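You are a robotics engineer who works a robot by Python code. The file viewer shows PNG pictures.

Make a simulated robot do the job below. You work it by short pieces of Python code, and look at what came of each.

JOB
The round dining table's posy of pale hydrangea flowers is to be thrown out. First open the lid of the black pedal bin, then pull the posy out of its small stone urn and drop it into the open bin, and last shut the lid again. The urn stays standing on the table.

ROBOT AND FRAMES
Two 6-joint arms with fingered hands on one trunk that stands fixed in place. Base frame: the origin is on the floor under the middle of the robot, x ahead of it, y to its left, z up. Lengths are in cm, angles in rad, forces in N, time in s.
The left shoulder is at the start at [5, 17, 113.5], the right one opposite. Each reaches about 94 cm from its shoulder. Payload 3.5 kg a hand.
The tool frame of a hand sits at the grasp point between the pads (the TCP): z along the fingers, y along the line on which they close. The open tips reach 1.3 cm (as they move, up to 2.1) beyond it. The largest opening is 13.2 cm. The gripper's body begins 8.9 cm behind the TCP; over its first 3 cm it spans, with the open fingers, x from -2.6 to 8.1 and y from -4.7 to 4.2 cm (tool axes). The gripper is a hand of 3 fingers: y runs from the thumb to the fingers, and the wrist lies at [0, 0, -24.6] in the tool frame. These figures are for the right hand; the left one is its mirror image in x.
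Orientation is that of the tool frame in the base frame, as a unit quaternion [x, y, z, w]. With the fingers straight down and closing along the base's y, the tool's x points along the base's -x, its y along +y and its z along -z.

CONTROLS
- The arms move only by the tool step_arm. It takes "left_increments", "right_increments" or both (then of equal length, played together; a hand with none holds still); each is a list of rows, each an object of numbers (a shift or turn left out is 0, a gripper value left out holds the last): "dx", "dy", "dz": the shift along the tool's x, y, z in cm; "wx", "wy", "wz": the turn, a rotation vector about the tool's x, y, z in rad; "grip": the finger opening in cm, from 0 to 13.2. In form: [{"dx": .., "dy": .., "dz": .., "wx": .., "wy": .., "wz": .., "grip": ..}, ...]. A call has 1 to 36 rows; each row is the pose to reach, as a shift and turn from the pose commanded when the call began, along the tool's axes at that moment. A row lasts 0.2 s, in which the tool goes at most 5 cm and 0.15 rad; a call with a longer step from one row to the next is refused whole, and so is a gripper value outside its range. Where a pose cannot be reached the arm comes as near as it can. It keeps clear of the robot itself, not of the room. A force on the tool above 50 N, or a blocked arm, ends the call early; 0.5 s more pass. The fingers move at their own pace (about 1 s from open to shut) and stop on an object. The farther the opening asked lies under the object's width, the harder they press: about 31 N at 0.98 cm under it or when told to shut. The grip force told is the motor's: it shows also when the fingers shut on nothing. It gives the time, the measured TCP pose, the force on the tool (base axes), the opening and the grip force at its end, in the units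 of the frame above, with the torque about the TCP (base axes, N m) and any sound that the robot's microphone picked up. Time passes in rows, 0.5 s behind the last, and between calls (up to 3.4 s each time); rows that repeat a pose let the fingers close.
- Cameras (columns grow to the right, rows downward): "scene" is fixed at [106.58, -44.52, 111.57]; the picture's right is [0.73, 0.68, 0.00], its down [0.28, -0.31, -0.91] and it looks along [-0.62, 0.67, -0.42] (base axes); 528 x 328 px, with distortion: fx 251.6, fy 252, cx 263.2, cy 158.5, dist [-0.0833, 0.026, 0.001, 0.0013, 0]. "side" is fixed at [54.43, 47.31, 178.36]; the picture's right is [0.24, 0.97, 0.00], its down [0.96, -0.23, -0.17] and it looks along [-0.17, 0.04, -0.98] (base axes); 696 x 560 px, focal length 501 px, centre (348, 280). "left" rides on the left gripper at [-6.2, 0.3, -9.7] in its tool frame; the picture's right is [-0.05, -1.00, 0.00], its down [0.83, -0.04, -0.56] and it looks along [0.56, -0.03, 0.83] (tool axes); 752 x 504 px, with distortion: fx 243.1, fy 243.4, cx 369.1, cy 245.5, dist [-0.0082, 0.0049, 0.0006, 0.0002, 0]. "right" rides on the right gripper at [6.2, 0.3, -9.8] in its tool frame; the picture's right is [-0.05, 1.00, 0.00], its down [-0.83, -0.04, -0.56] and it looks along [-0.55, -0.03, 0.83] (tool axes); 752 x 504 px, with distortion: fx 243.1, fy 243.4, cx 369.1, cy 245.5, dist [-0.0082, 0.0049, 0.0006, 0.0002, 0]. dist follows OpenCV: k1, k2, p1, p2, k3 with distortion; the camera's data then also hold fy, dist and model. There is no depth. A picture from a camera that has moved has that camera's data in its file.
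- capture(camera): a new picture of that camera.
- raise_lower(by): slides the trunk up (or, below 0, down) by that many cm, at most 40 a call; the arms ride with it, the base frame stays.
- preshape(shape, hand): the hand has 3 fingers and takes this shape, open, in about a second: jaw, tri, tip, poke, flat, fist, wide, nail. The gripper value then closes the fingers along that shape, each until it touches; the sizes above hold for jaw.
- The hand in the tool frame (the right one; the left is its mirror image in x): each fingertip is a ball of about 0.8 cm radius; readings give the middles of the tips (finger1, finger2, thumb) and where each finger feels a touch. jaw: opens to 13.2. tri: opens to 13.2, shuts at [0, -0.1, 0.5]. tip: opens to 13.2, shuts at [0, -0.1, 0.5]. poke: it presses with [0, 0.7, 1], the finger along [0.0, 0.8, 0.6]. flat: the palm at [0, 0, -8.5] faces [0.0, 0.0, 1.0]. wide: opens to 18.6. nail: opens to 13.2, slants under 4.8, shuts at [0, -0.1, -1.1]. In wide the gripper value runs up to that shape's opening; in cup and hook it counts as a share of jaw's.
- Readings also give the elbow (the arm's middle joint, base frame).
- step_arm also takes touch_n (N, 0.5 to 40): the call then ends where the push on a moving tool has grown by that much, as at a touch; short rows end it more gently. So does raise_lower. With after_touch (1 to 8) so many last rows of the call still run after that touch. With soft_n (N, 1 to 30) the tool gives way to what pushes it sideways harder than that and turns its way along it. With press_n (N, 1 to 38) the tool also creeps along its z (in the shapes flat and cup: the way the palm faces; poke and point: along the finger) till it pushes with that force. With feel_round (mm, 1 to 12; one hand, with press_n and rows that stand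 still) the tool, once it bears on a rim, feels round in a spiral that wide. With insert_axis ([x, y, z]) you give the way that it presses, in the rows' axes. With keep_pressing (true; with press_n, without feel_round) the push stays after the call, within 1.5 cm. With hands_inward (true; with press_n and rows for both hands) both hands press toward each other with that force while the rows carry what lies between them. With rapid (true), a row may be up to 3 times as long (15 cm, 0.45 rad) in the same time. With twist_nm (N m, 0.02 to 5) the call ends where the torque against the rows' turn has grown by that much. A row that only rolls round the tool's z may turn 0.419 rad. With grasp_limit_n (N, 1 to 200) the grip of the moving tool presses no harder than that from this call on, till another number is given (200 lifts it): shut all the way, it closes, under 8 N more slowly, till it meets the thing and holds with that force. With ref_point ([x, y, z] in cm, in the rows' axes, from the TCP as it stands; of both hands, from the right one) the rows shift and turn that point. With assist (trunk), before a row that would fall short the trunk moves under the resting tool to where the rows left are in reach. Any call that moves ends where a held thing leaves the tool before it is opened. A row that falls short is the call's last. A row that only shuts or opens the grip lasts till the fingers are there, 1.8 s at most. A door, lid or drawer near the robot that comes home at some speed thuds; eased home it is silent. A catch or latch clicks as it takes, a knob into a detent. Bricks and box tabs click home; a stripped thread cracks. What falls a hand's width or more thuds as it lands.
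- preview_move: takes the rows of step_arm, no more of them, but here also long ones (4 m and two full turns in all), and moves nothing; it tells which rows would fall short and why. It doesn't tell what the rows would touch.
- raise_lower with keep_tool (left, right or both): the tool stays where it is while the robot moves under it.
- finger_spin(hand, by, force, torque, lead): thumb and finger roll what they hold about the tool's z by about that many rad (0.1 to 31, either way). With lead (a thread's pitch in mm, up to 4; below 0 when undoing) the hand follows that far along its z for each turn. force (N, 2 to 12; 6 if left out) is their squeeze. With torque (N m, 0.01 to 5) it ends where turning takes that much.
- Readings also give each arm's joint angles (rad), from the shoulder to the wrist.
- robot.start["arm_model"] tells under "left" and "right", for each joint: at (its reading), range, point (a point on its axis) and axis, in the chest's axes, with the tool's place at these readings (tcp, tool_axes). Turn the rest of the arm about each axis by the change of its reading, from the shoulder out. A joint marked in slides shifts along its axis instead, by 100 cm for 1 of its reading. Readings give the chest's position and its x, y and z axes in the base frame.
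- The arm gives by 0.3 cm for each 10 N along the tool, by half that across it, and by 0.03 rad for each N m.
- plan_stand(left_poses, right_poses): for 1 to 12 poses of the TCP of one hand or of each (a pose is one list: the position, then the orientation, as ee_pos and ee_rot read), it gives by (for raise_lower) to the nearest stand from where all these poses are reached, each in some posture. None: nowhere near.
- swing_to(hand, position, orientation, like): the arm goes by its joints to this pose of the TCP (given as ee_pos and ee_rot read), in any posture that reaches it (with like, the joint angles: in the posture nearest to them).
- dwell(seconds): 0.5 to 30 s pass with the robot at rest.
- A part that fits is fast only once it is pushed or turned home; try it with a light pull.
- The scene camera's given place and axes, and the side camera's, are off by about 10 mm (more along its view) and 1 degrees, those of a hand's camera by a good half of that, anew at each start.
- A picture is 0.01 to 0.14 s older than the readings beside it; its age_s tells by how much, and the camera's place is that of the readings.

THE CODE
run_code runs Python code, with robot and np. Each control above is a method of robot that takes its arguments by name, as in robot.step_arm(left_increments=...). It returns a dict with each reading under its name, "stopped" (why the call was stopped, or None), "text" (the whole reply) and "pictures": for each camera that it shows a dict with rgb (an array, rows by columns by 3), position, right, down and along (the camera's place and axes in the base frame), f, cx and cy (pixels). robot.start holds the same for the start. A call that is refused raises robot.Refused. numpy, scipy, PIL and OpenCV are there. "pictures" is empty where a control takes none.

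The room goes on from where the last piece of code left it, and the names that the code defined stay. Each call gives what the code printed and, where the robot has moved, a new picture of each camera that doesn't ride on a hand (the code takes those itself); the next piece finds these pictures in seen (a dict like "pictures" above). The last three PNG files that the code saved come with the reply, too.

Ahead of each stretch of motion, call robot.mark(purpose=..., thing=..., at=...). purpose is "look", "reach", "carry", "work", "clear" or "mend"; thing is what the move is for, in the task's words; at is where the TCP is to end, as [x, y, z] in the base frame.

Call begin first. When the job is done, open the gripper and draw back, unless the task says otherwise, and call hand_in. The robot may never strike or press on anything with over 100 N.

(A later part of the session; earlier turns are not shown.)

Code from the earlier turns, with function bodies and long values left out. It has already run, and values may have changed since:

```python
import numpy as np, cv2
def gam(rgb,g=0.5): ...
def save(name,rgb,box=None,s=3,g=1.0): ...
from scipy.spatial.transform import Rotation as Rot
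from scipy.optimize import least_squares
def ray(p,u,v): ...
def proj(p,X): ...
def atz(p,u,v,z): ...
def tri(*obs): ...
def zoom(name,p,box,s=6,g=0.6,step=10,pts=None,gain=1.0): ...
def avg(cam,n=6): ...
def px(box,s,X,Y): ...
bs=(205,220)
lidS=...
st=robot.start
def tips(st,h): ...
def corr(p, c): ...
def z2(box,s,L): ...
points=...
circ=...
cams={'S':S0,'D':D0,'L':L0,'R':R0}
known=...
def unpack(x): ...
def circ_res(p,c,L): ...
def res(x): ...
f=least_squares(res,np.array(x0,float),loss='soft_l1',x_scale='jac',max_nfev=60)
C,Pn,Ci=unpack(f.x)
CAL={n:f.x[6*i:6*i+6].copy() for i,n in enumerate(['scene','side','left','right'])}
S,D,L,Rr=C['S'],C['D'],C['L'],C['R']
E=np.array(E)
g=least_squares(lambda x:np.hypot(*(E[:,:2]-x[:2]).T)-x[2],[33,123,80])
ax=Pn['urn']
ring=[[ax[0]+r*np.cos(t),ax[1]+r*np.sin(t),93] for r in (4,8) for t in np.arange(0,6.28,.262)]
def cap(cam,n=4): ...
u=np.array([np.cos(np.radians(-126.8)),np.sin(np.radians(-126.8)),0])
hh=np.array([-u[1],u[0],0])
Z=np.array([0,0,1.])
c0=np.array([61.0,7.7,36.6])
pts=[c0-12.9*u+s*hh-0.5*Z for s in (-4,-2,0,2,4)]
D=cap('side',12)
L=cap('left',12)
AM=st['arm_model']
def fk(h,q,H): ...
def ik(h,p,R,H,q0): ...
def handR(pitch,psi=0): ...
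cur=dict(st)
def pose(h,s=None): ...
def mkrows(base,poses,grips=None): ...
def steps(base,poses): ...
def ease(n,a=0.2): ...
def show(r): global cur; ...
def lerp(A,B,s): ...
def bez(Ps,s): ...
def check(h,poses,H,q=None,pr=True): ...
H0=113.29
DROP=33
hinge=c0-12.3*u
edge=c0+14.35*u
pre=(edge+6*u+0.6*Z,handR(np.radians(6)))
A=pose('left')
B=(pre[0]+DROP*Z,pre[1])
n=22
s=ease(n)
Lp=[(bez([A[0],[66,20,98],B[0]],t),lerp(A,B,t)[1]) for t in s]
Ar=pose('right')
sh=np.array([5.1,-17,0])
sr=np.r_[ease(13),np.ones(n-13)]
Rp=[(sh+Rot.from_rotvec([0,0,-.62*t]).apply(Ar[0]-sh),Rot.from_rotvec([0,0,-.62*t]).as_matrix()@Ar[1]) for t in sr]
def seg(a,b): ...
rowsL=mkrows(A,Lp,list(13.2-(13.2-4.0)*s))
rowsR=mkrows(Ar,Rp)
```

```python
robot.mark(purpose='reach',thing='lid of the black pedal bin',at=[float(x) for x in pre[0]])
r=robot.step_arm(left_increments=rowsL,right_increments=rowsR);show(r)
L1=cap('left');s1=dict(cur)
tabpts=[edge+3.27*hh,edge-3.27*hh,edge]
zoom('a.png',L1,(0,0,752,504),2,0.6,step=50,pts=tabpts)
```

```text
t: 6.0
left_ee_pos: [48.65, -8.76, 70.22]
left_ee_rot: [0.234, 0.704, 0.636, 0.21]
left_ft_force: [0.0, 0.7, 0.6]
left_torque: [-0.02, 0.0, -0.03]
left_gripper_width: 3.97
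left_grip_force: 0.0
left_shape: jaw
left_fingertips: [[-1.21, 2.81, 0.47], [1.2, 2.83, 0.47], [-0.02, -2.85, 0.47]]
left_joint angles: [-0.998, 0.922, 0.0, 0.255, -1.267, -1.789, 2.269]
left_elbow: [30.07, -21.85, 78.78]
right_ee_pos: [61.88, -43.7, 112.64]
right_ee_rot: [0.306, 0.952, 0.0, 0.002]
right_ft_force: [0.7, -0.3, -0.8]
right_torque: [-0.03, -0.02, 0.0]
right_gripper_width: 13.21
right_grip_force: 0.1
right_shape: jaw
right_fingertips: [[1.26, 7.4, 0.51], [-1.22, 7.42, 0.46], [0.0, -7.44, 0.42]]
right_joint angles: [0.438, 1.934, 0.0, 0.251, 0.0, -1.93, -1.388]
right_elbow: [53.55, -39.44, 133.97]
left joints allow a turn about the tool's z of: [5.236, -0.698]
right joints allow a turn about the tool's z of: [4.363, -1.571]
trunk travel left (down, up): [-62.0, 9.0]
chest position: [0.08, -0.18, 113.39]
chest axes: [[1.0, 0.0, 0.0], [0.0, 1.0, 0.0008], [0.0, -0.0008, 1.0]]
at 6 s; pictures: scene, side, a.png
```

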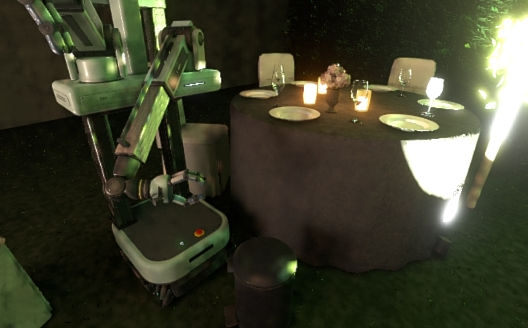

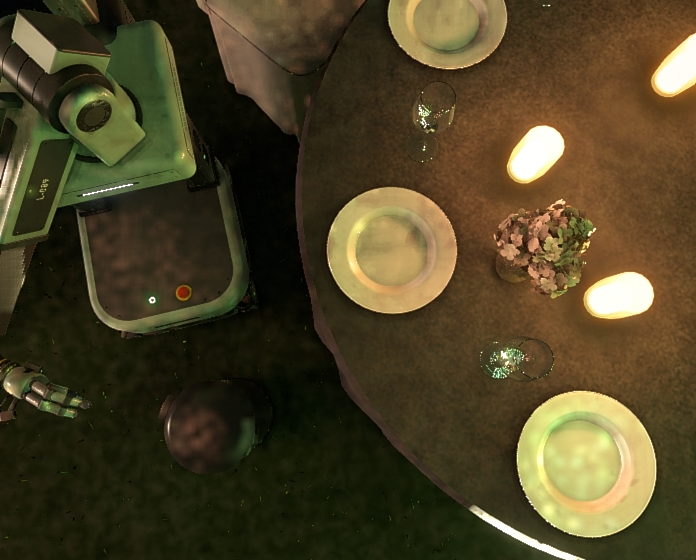

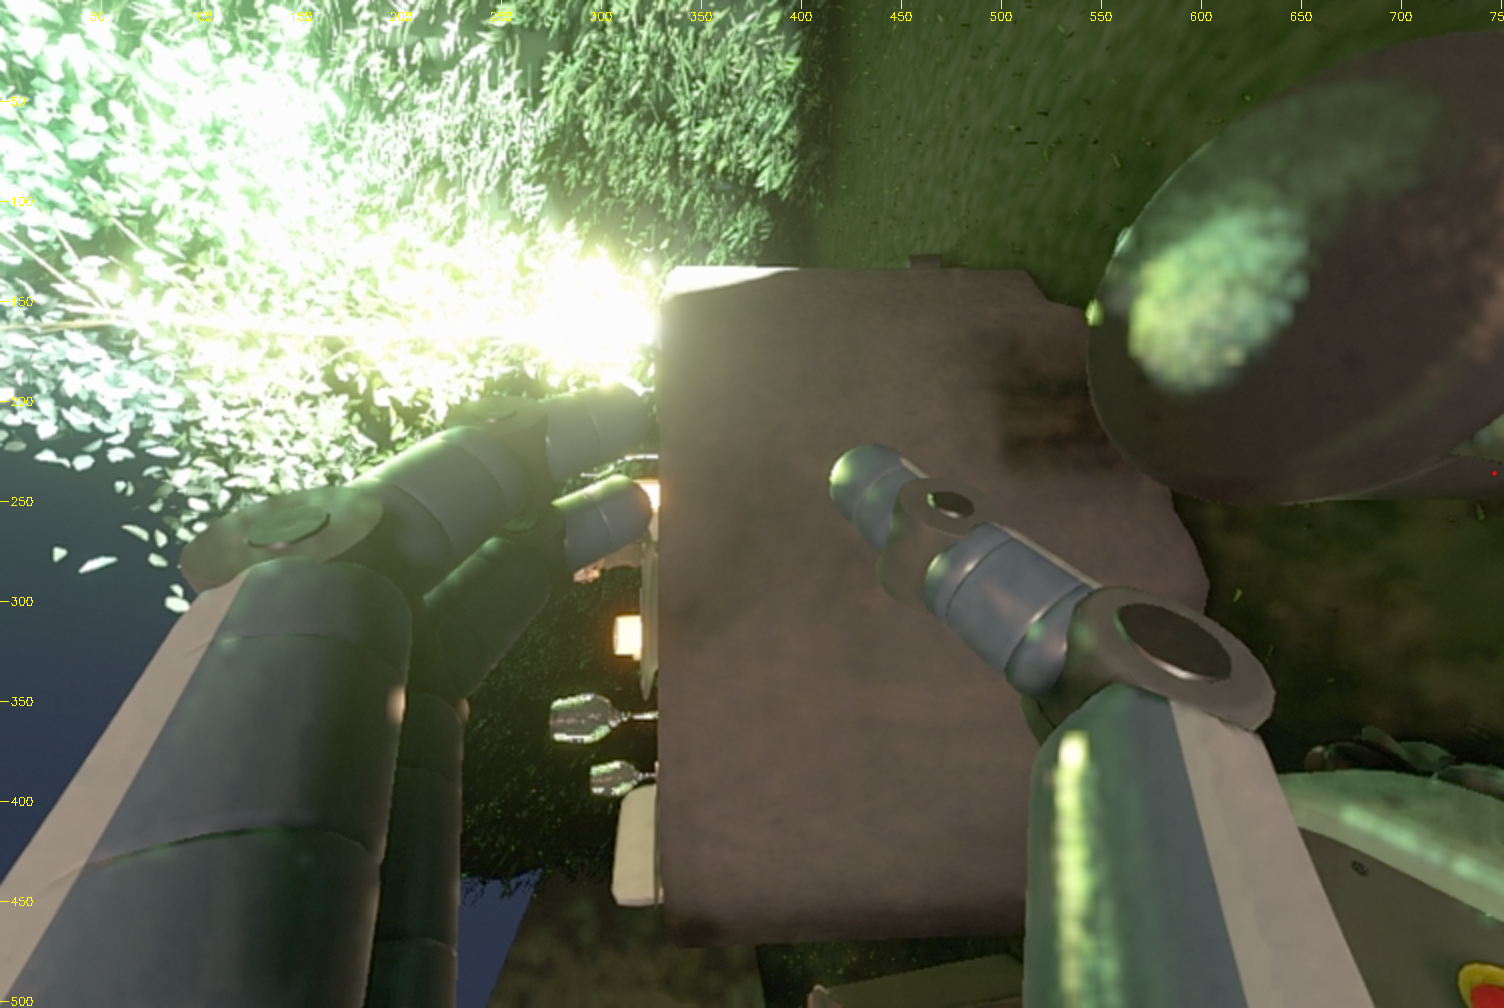

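```python
r=robot.raise_lower(by=-33);show(r)
L2=cap('left',6);D2=cap('side',8);S2=cap('scene',8);s2=dict(cur)
TL=tips(cur,'left');print(TL)
zoom('a.png',L2,(0,0,752,504),2,0.6,step=50,pts=tabpts+list(TL))
zoom('b.png',D2,(70,340,230,480),7,0.55,gain=2,pts=tabpts+list(TL))
zoom('c.png',S2,(130,210,310,328),7,0.55,gain=2,pts=tabpts+list(TL))
```

```text
t: 10.3
left_ee_pos: [48.72, -8.62, 51.54]
left_ee_rot: [0.234, 0.704, 0.636, 0.21]
left_ft_force: [0.7, 0.5, 0.5]
left_torque: [0.0, -0.01, 0.02]
left_gripper_width: 3.97
left_grip_force: 0.0
left_shape: jaw
left_fingertips: [[-1.21, 2.81, 0.47], [1.2, 2.83, 0.47], [-0.02, -2.85, 0.47]]
left_joint angles: [-1.0, 0.906, 0.0, 0.265, -1.264, -1.784, 2.286]
left_elbow: [29.76, -21.86, 60.1]
right_ee_pos: [61.79, -43.74, 94.0]
right_ee_rot: [0.306, 0.952, 0.0, 0.001]
right_ft_force: [-0.2, -0.7, 0.1]
right_torque: [0.03, 0.0, -0.03]
right_gripper_width: 13.21
right_grip_force: 0.2
right_shape: jaw
right_fingertips: [[1.26, 7.4, 0.51], [-1.22, 7.42, 0.46], [0.0, -7.44, 0.42]]
right_joint angles: [0.438, 1.913, 0.0, 0.246, 0.0, -1.909, -1.388]
right_elbow: [53.04, -39.71, 115.32]
right hand out of reach, approached as far as the arm can: row 1
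trunk travel left (down, up): [-44.9, 26.1]
chest position: [0.06, -0.05, 96.2]
chest axes: [[1.0, 0.0, 0.0], [0.0, 1.0, 0.0008], [0.0, -0.0008, 1.0]]
[[50.15 -8.74 54.29]
 [48.21 -7.3  54.31]
 [48.84 -8.49 48.66]]
at 10 s; pictures: scene, side, a.png, b.png, c.png
```

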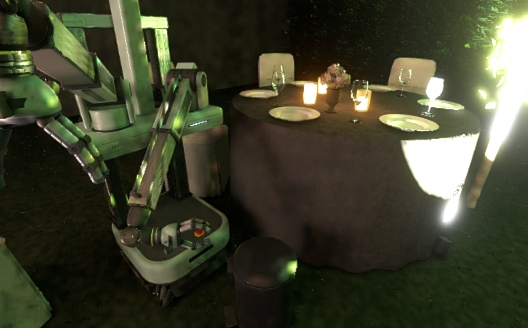

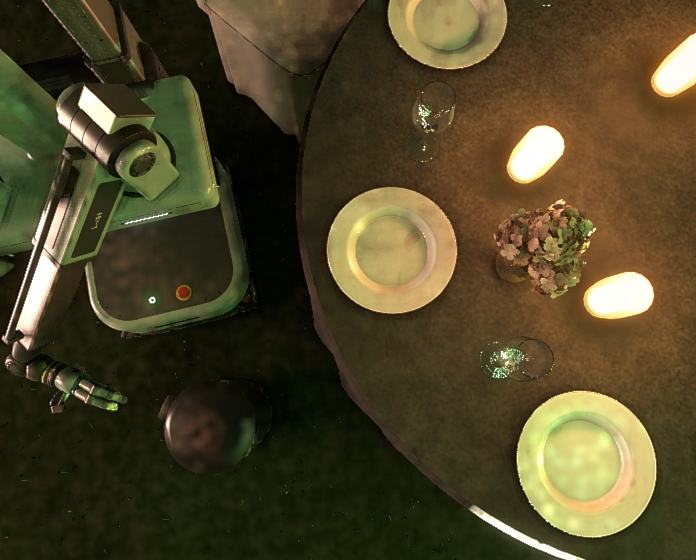

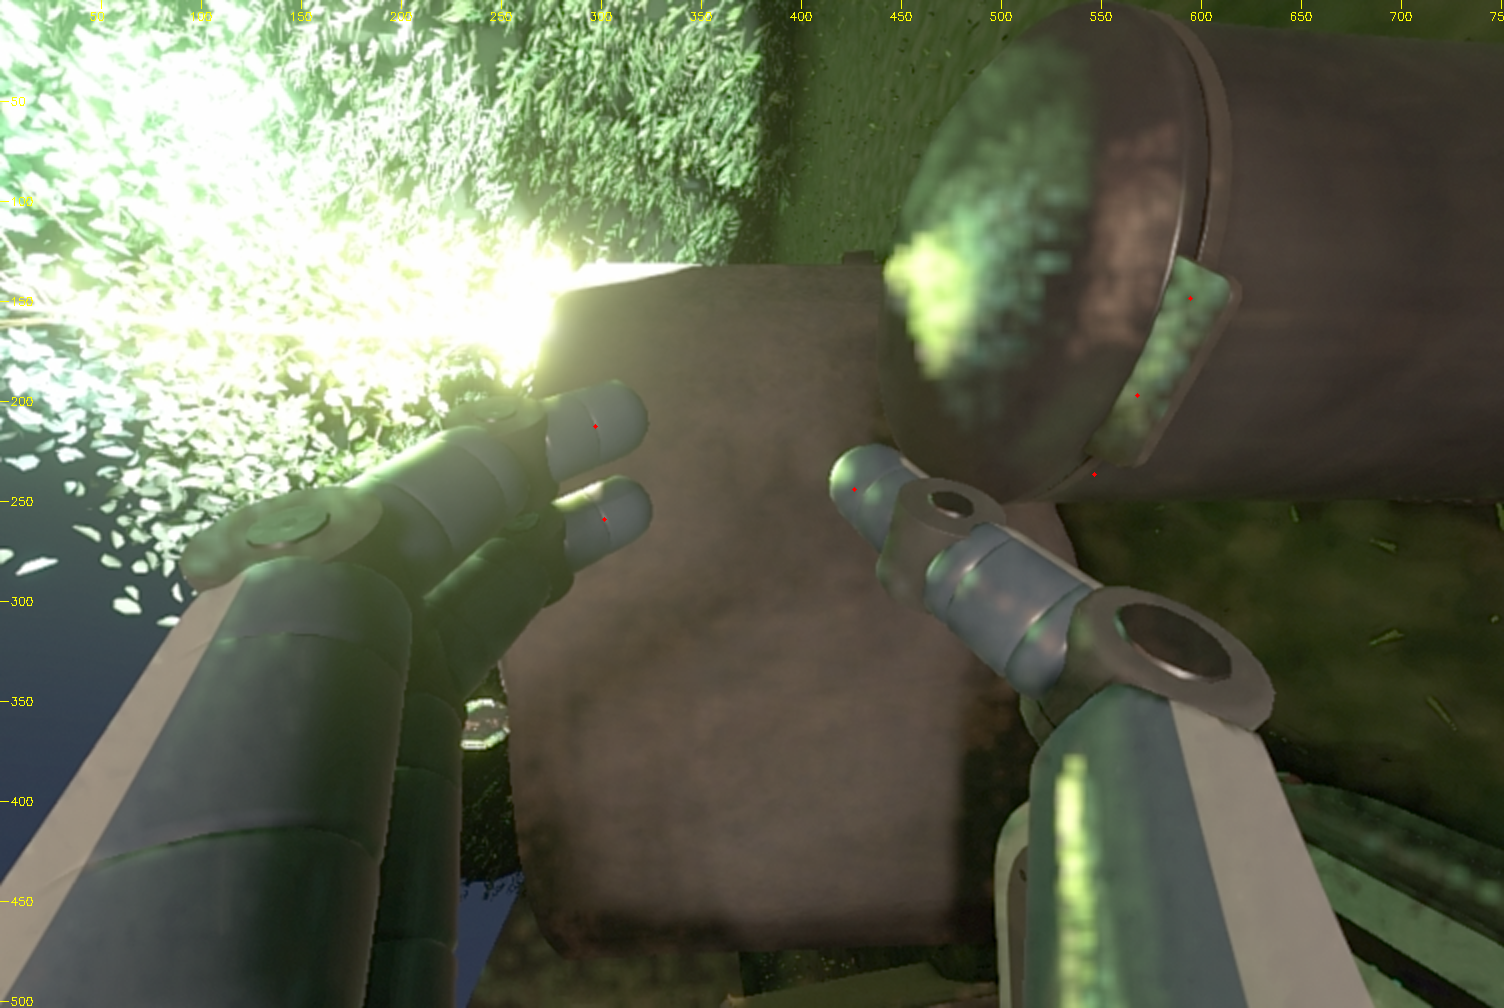

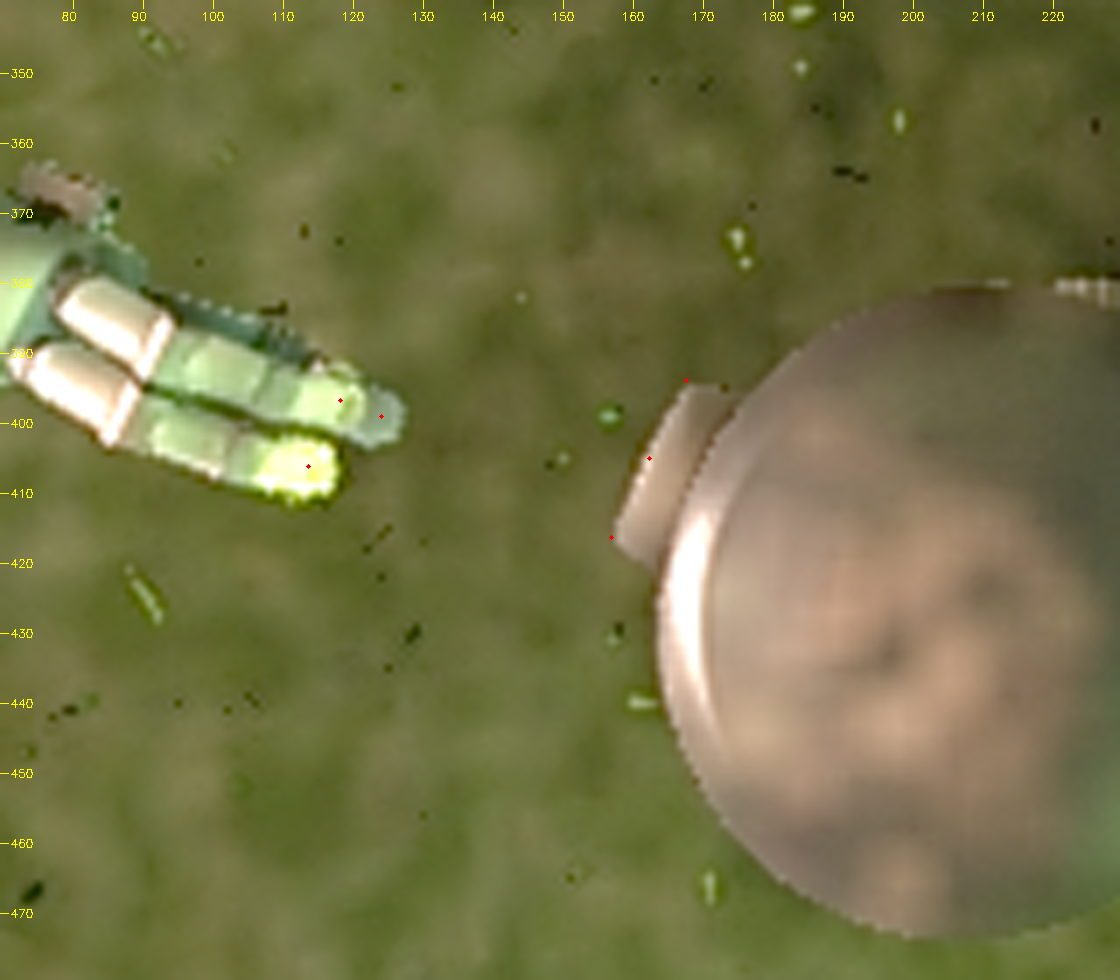

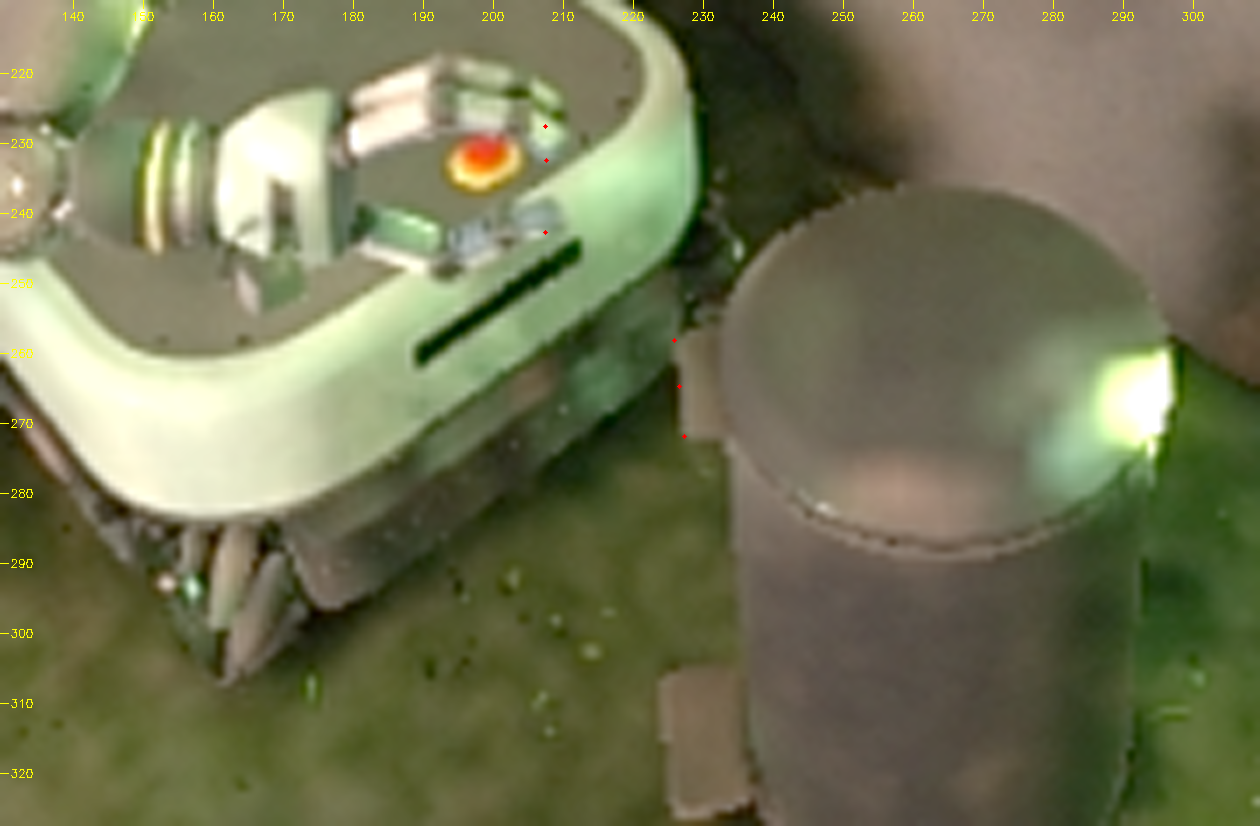

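```python
print(r['stopped'])
zoom('a.png',L2,(500,100,660,260),7,0.55,gain=1.5)
zoom('b.png',L2,(250,170,480,300),6,0.7)
zoom('c.png',L2,(420,0,680,270),4,0.55,gain=1.5,step=20)
```

```text
None
at 10 s; pictures: a.png, b.png, c.png
```

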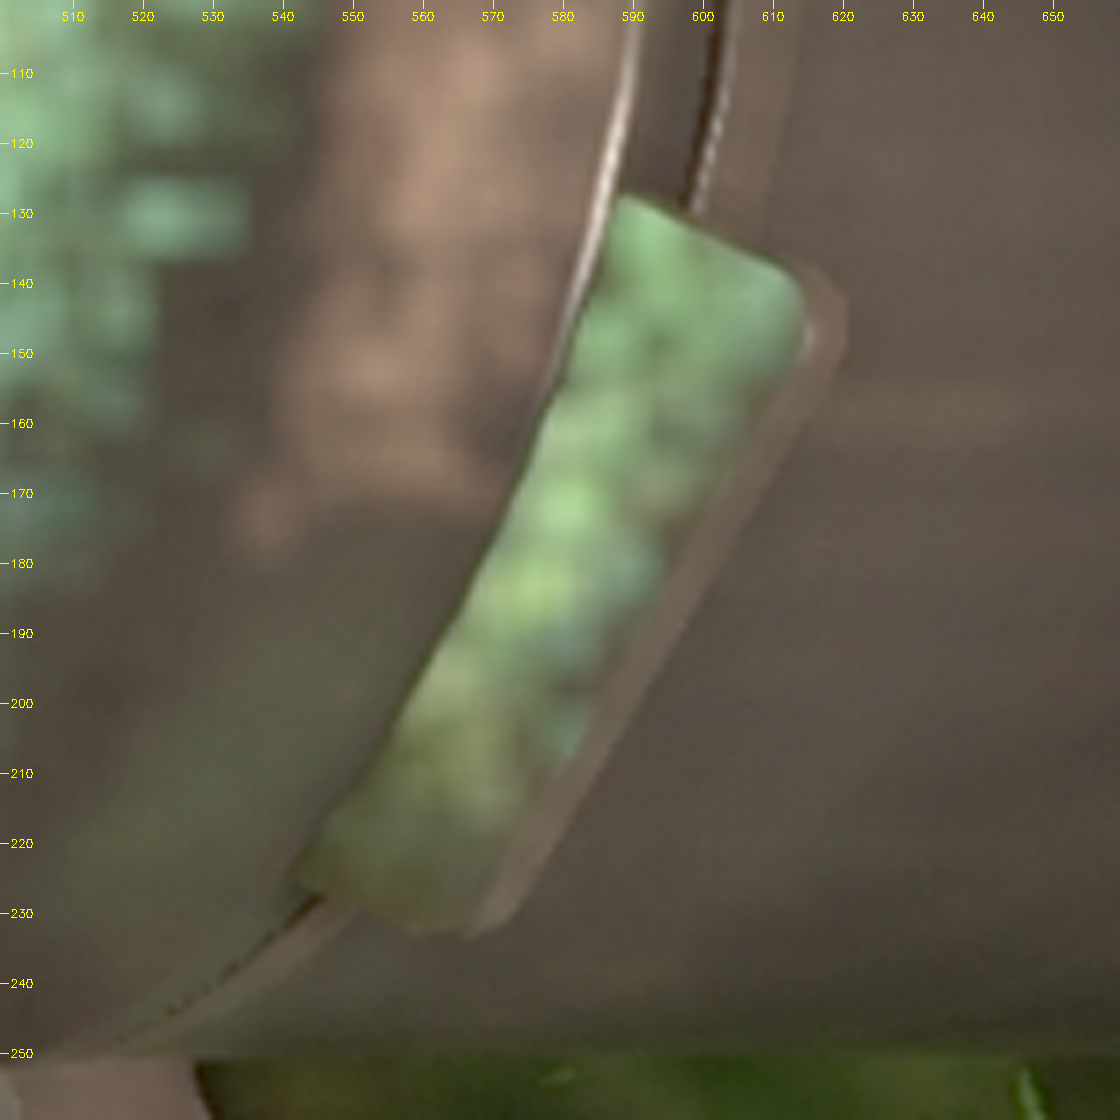

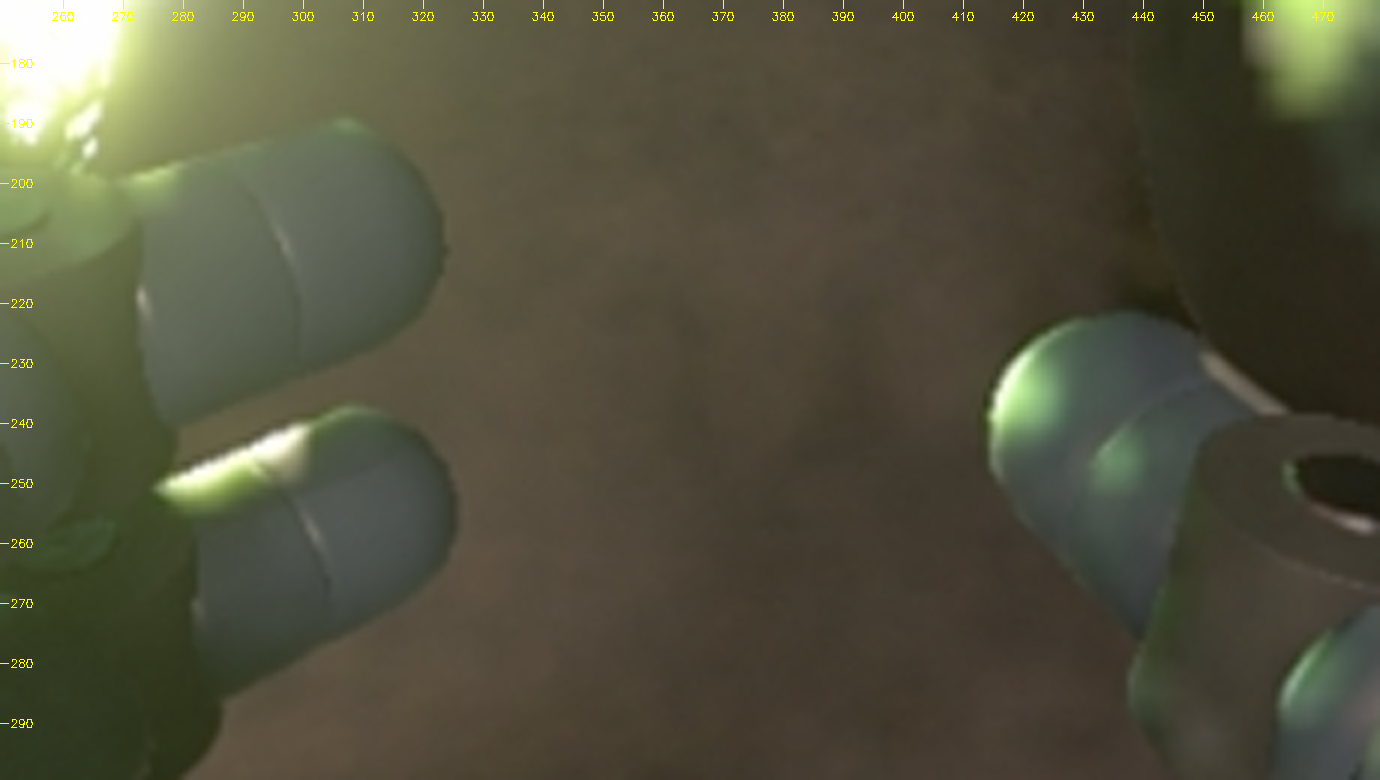

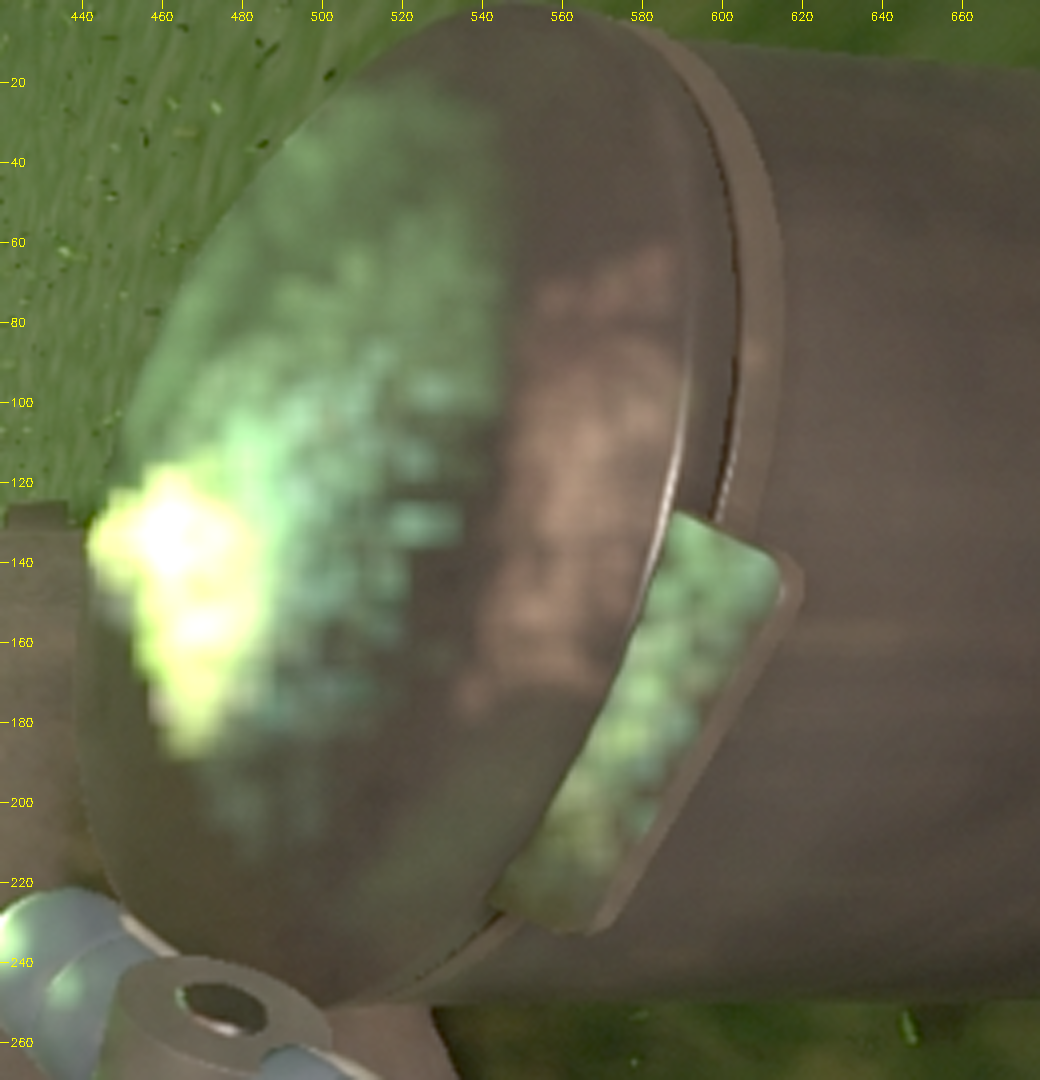

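```python
def uncorr(q,c):
    B=np.stack([q['right'],q['down'],q['along']],1);A=B@Rot.from_rotvec(c[3:]).as_matrix().T
    p=dict(q);p['position']=q['position']-A@c[:3];p['right'],p['down'],p['along']=A.T;return p
cams['L2']=uncorr(L2,CAL['left']);cams['L1']=uncorr(L1,CAL['left'])
points['tabfar']['L2']=(565,232.5);points['tabnear']['L2']=(614.5,141.5)
circ['seam']={'L2':z2((420,0),4,[(680,75),(722,165),(740,310),(732,440),(716,515),(495,918),(420,975)]),'S':z2(bs,9,[(400,577),(470,605),(540,612),(610,604),(690,575)])}
circ['lid']['L1']=z2((0,0),2,[(1088,360),(1105,440),(1170,490),(1260,502),(1380,485),(1480,32),(1360,55),(1240,118)])
circ['lid']['L2']=z2((420,0),4,[(78,740),(100,870),(230,955)][:2])
circ['lid']['S']=lidS[:7]
known+= [('L2',TL[0],(304.3,209.3),1.2),('L2',TL[1],(308.3,254.5),1.2),('L2',TL[2],(434,241.3),1.2),
 ('D',TL[0],(113.6,406.3),.6),('D',TL[1],(118.3,396.8),.6),('D',TL[2],(123.7,399.5),.6),('S',TL[2],(207.5,241),.8),('S',TL[0],(207.5,229.8),1)]
ci={'S':0,'D':1,'L':2,'R':3}
def unpack(x):
    C={c:corr(cams[c],x[6*ci[c[0]]:6*ci[c[0]]+6]) for c in cams}
    Pn={n:x[24+3*i:27+3*i] for i,n in enumerate(points)}
    k=24+3*len(points);y=x[k:]
    Ci={'lid':y[:4],'p1':np.r_[y[6:8],y[4:6]],'p2':np.r_[y[8:10],y[4:6]],'p3':np.r_[y[10:12],y[4:6]],'seam':np.r_[y[:2],y[12:14]]}
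    return C,Pn,Ci
def report(x):
    C,Pn,Ci=unpack(x)
    for i,n in enumerate(['scene','side','left','right']): print(n,x[6*i:6*i+3],np.degrees(x[6*i+3:6*i+6]))
    print(Pn,Ci)
    for n,o in points.items(): print(n,{c:(proj(C[c],Pn[n])[0]-uv).round(1).tolist() for c,uv in o.items()})
    for n in ('lid','seam'): print(n,{c:np.round(circ_res(C[c],Ci[n],L),1).tolist() for c,L in circ[n].items()})
    print([(c,(proj(C[c],X)[0]-uv).round(1).tolist()) for c,X,uv,s in known])
f2=least_squares(res,np.r_[f.x,35.8,12.3],loss='soft_l1',x_scale='jac',max_nfev=80)
report(f2.x)
```

```text
scene [-0.02 -0.27 -1.72] [-0.95  1.09  0.16]
side [ 0.83 -0.38 -0.5 ] [-0.08  0.12 -0.16]
left [-0.13  0.09  1.23] [ 0.3   0.1  -0.58]
right [ 0.09  0.05 -0.37] [ 0.06 -0.15 -0.44]
{'green': array([20.39, -5.15, 26.16]), 'red': array([20.46,  4.68, 26.11]), 'urn': array([41.94, 87.51, 75.16]), 'g1': array([60.52, 78.52, 75.09]), 'g2': array([11.21, 75.45, 75.07]), 'tabfar': array([49.93, -2.2 , 35.8 ]), 'tabnear': array([55.19, -6.  , 35.89]), 'pedfar': array([47.31, -4.13,  4.31]), 'pednear': array([54.24, -9.3 ,  4.31])} {'lid': array([61.02,  7.55, 35.77, 12.54]), 'p1': array([32.79, 63.03, 77.22, 13.56]), 'p2': array([82.92, 89.04, 77.22, 13.56]), 'p3': array([-16.94,  88.5 ,  77.22,  13.56]), 'seam': array([61.02,  7.55, 34.73, 12.34])}
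green {'S': [0.2, 0.1], 'D': [-0.1, 0.1], 'L': [-0.1, 0.3]}
red {'S': [-0.2, -0.1], 'D': [0.0, 0.1], 'L': [-0.1, -0.0]}
urn {'S': [-0.1, -0.1], 'D': [0.1, -0.1], 'L': [0.1, -0.1]}
g1 {'S': [0.5, 0.2], 'D': [-0.2, 2.0], 'L': [-0.2, 0.7]}
g2 {'S': [0.3, 0.3], 'D': [-0.3, 0.0], 'L': [-0.3, 0.2]}
tabfar {'S': [-1.0, 0.4], 'D': [-0.1, 0.0], 'R': [-0.3, 0.4], 'L': [0.3, -0.3], 'L2': [-0.3, 0.2]}
tabnear {'S': [0.9, -0.9], 'D': [-0.0, 0.3], 'R': [0.4, 0.0], 'L': [-0.2, -0.4], 'L2': [0.3, 0.2]}
pedfar {'S': [0.0, 0.4], 'R': [0.2, -0.2]}
pednear {'S': [0.1, -0.4], 'R': [-0.3, 0.2]}
lid {'S': [-1.0, -0.2, -0.5, -0.2, -0.7, -0.4, 1.3], 'D': [0.1, 0.4, -0.2, -0.6, -0.0, 0.7, 0.6, -0.1, -0.5, -0.4, -0.2, 0.2], 'R': [0.7, -0.7, -0.5, 0.1, -0.0, -0.4, -0.8, -0.0, 0.8, 1.2, -0.6, -0.1, -0.3], 'L': [0.0, 0.1, 0.0, -0.2, -0.2, 0.4, -0.0, -0.1, -0.1, 0.1, 0.5], 'L1': [-1.9, 0.7, -0.4, -2.1, 1.9, 0.2, 0.1, -0.6], 'L2': [3.0, 2.7]}
seam {'L2': [0.3, -0.2, -0.5, 0.4, 0.3, 0.1, -0.1], 'S': [-1.0, -0.3, -0.2, -0.2, -0.3]}
[('S', [-0.5, -0.6]), ('S', [-0.3, -1.1]), ('S', [0.1, -0.9]), ('S', [-0.2, 0.3]), ('S', [-0.2, 0.2]), ('S', [0.5, 0.0]), ('L', [5.8, -5.7]), ('L', [5.3, -2.8]), ('L', [7.4, -2.3]), ('R', [0.3, -0.7]), ('R', [0.8, 1.4]), ('R', [0.5, -0.2]), ('L2', [-0.7, -0.4]), ('L2', [-0.7, 2.0]), ('L2', [0.2, -0.2]), ('D', [0.0, -0.0]), ('D', [-0.1, 0.1]), ('D', [0.3, -0.3]), ('S', [0.6, -1.0]), ('S', [0.7, -0.0])]
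at 10 s; pictures: none, as the robot has not moved
```

```python
C,Pn,Ci=unpack(f2.x)
CAL={n:f2.x[6*i:6*i+6].copy() for i,n in enumerate(['scene','side','left','right'])}
u=np.array([np.cos(np.radians(-126)),np.sin(np.radians(-126)),0]);hh=np.array([-u[1],u[0],0])
c0=np.array([61.02,7.55,35.6]);edge=c0+14.55*u
r=robot.raise_lower(by=-15.2);show(r)
L3=cap('left',6);D3=cap('side',8);s3=dict(cur)
TL=tips(cur,'left');print(TL)
tabpts=[edge+s*hh+d*Z for s in (-3.2,0,3.2) for d in (-.25,.25)]
zoom('a.png',L3,(200,0,600,330),3,0.55,step=20,gain=1.3,pts=tabpts+list(TL))
zoom('b.png',D3,(110,360,290,490),6,0.55,gain=2,pts=tabpts+list(TL)+[c0-12.4*u-.6*Z+s*hh for s in (-3,0,3)])
```

```text
t: 12.9
left_ee_pos: [48.73, -8.7, 36.39]
left_ee_rot: [0.234, 0.704, 0.636, 0.21]
left_ft_force: [-0.4, 0.6, 0.6]
left_torque: [-0.01, -0.03, -0.03]
left_gripper_width: 3.97
left_grip_force: 0.1
left_shape: jaw
left_fingertips: [[-1.21, 2.81, 0.47], [1.2, 2.83, 0.47], [-0.02, -2.85, 0.47]]
left_joint angles: [-1.0, 0.908, 0.0, 0.264, -1.264, -1.785, 2.285]
left_elbow: [29.71, -21.73, 45.13]
right_ee_pos: [61.78, -43.81, 78.72]
right_ee_rot: [0.306, 0.952, 0.0, 0.002]
right_ft_force: [0.2, -0.1, 0.0]
right_torque: [0.02, 0.02, -0.03]
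right_gripper_width: 13.21
right_grip_force: 0.0
right_shape: jaw
right_fingertips: [[1.26, 7.4, 0.51], [-1.22, 7.42, 0.46], [0.0, -7.44, 0.42]]
right_joint angles: [0.438, 1.915, 0.0, 0.246, 0.0, -1.911, -1.388]
right_elbow: [53.13, -39.36, 100.32]
trunk travel left (down, up): [-29.7, 41.3]
chest position: [-0.0, -0.09, 81.04]
chest axes: [[1.0, 0.0, 0.0], [0.0, 1.0, 0.0008], [0.0, -0.0008, 1.0]]
[[50.16 -8.82 39.14]
 [48.22 -7.38 39.16]
 [48.85 -8.57 33.51]]
at 13 s; pictures: scene, side, a.png, b.png
```

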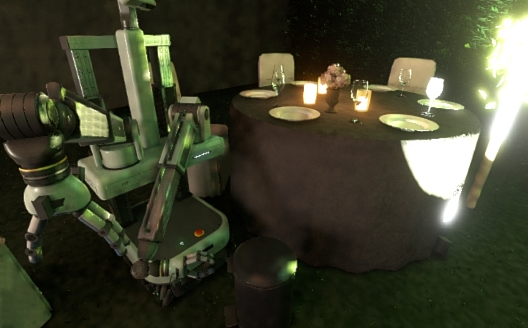

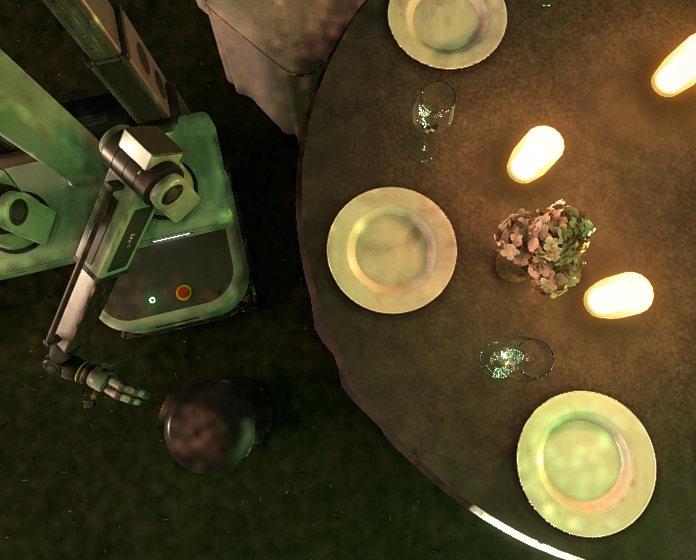

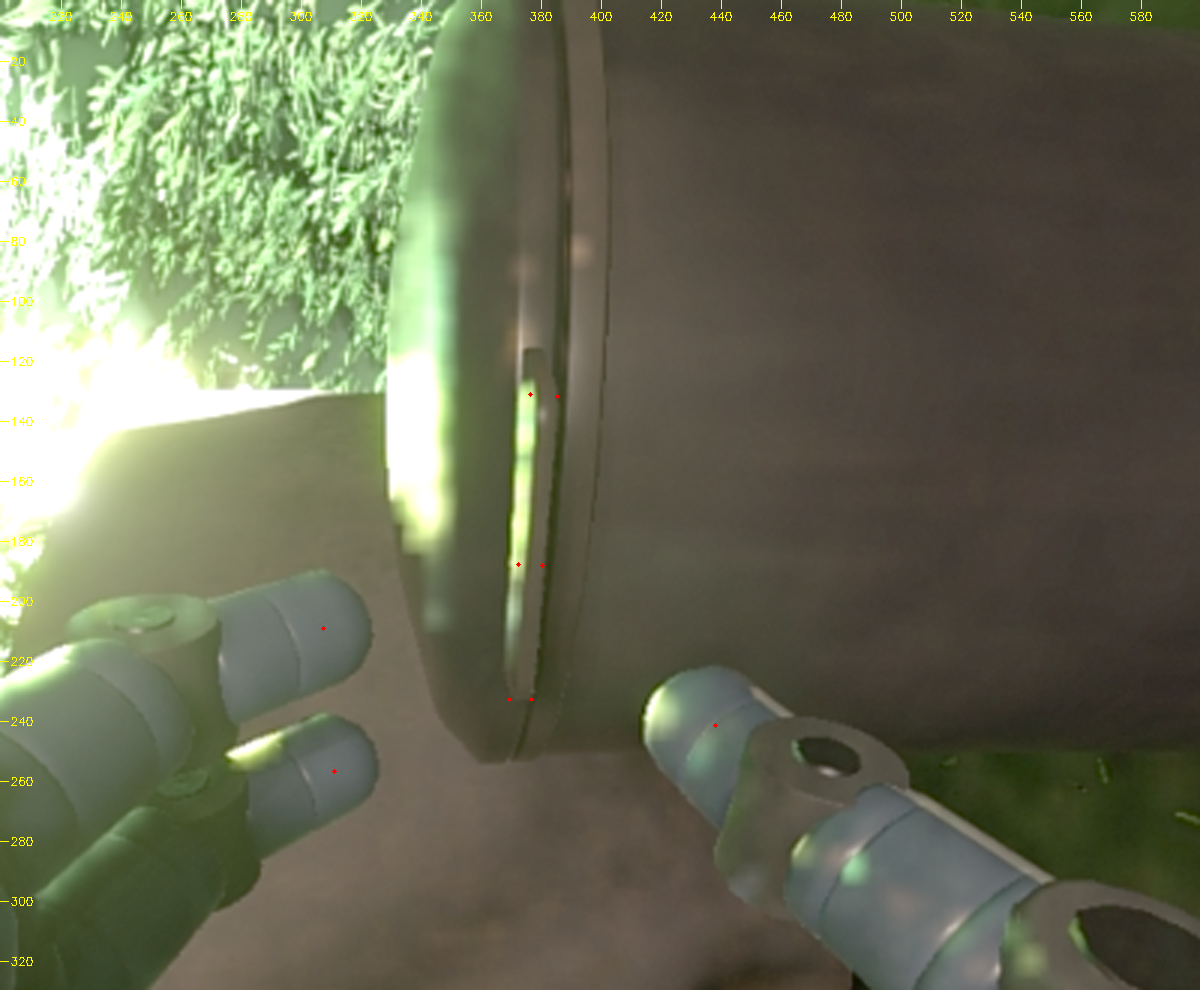

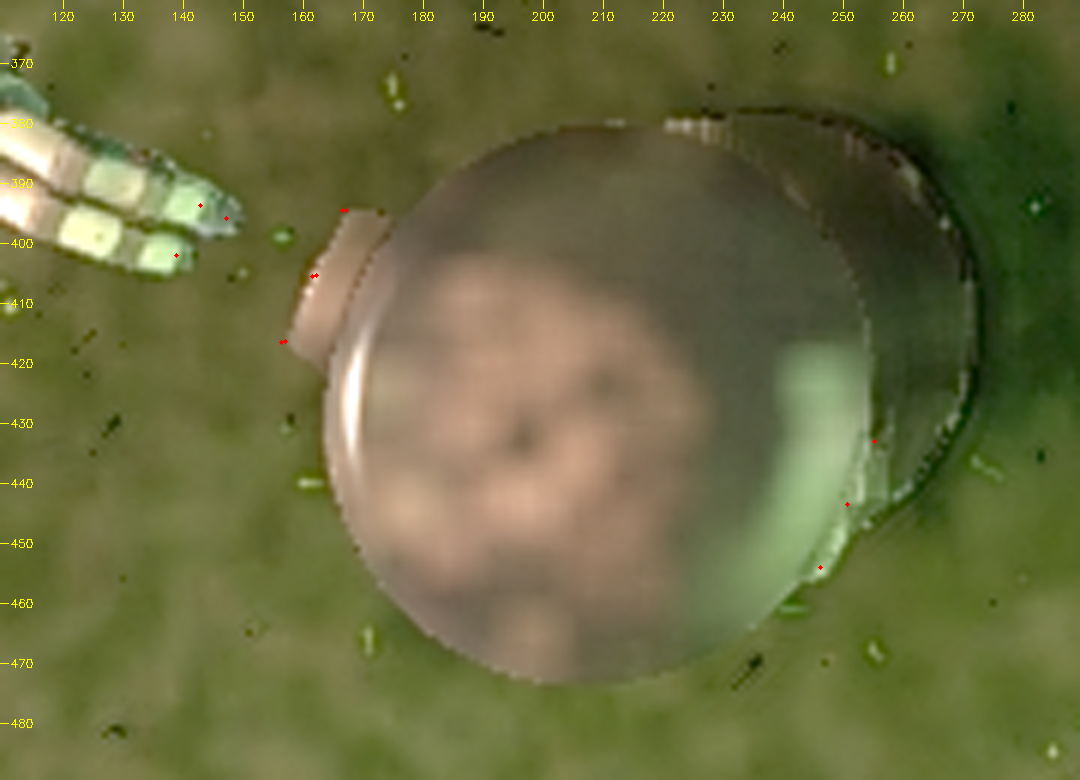

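```python
G=(c0+13.92*u+0.03*Z,handR(np.radians(6)))
A=pose('left');s=ease(6,0.4)
Lp=[lerp(A,G,t) for t in s]
robot.mark(purpose='reach',thing='tab of the bin lid',at=[float(x) for x in G[0]])
r=robot.step_arm(left_increments=mkrows(A,Lp,list(4-2.2*s)));show(r)
L4=cap('left',6);TL=tips(cur,'left');print(TL,[(round(float((t-c0)@u),2),round(float((t-c0)@hh),2)) for t in TL])
zoom('a.png',L4,(260,100,480,330),5,0.55,step=20,gain=1.3,pts=tabpts+list(TL))
```

```text
t: 14.6
left_ee_pos: [52.92, -3.78, 35.73]
left_ee_rot: [0.231, 0.705, 0.638, 0.208]
left_ft_force: [-0.3, 1.1, -0.7]
left_torque: [0.0, 0.0, -0.03]
left_gripper_width: 1.94
left_grip_force: 0.1
left_shape: jaw
left_fingertips: [[-1.17, 1.72, 0.44], [1.18, 1.69, 0.49], [-0.02, -1.74, 0.36]]
left_joint angles: [-0.88, 0.885, 0.0, 0.258, -1.333, -1.698, 2.283]
left_elbow: [33.52, -17.52, 44.68]
right_ee_pos: [61.79, -43.81, 78.7]
right_ee_rot: [0.306, 0.952, -0.001, 0.002]
right_ft_force: [0.2, 0.3, -0.8]
right_torque: [-0.02, -0.02, 0.0]
right_gripper_width: 13.21
right_grip_force: 0.0
right_shape: jaw
right_fingertips: [[1.26, 7.4, 0.51], [-1.22, 7.42, 0.46], [0.0, -7.44, 0.42]]
right_joint angles: [0.438, 1.913, 0.0, 0.246, 0.0, -1.909, -1.388]
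right_elbow: [53.01, -39.6, 100.2]
left joints allow a turn about the tool's z of: [5.236, -0.698]
trunk travel left (down, up): [-29.7, 41.3]
chest position: [-0.0, -0.09, 81.03]
chest axes: [[1.0, 0.0, -0.0001], [0.0, 1.0, 0.0007], [0.0001, -0.0007, 1.0]]
[[54.23 -3.98 37.4 ]
 [52.36 -2.55 37.36]
 [53.04 -3.64 33.96]] [(13.32, 1.28), (13.27, -1.07), (13.74, 0.12)]
at 15 s; pictures: scene, side, a.png
```

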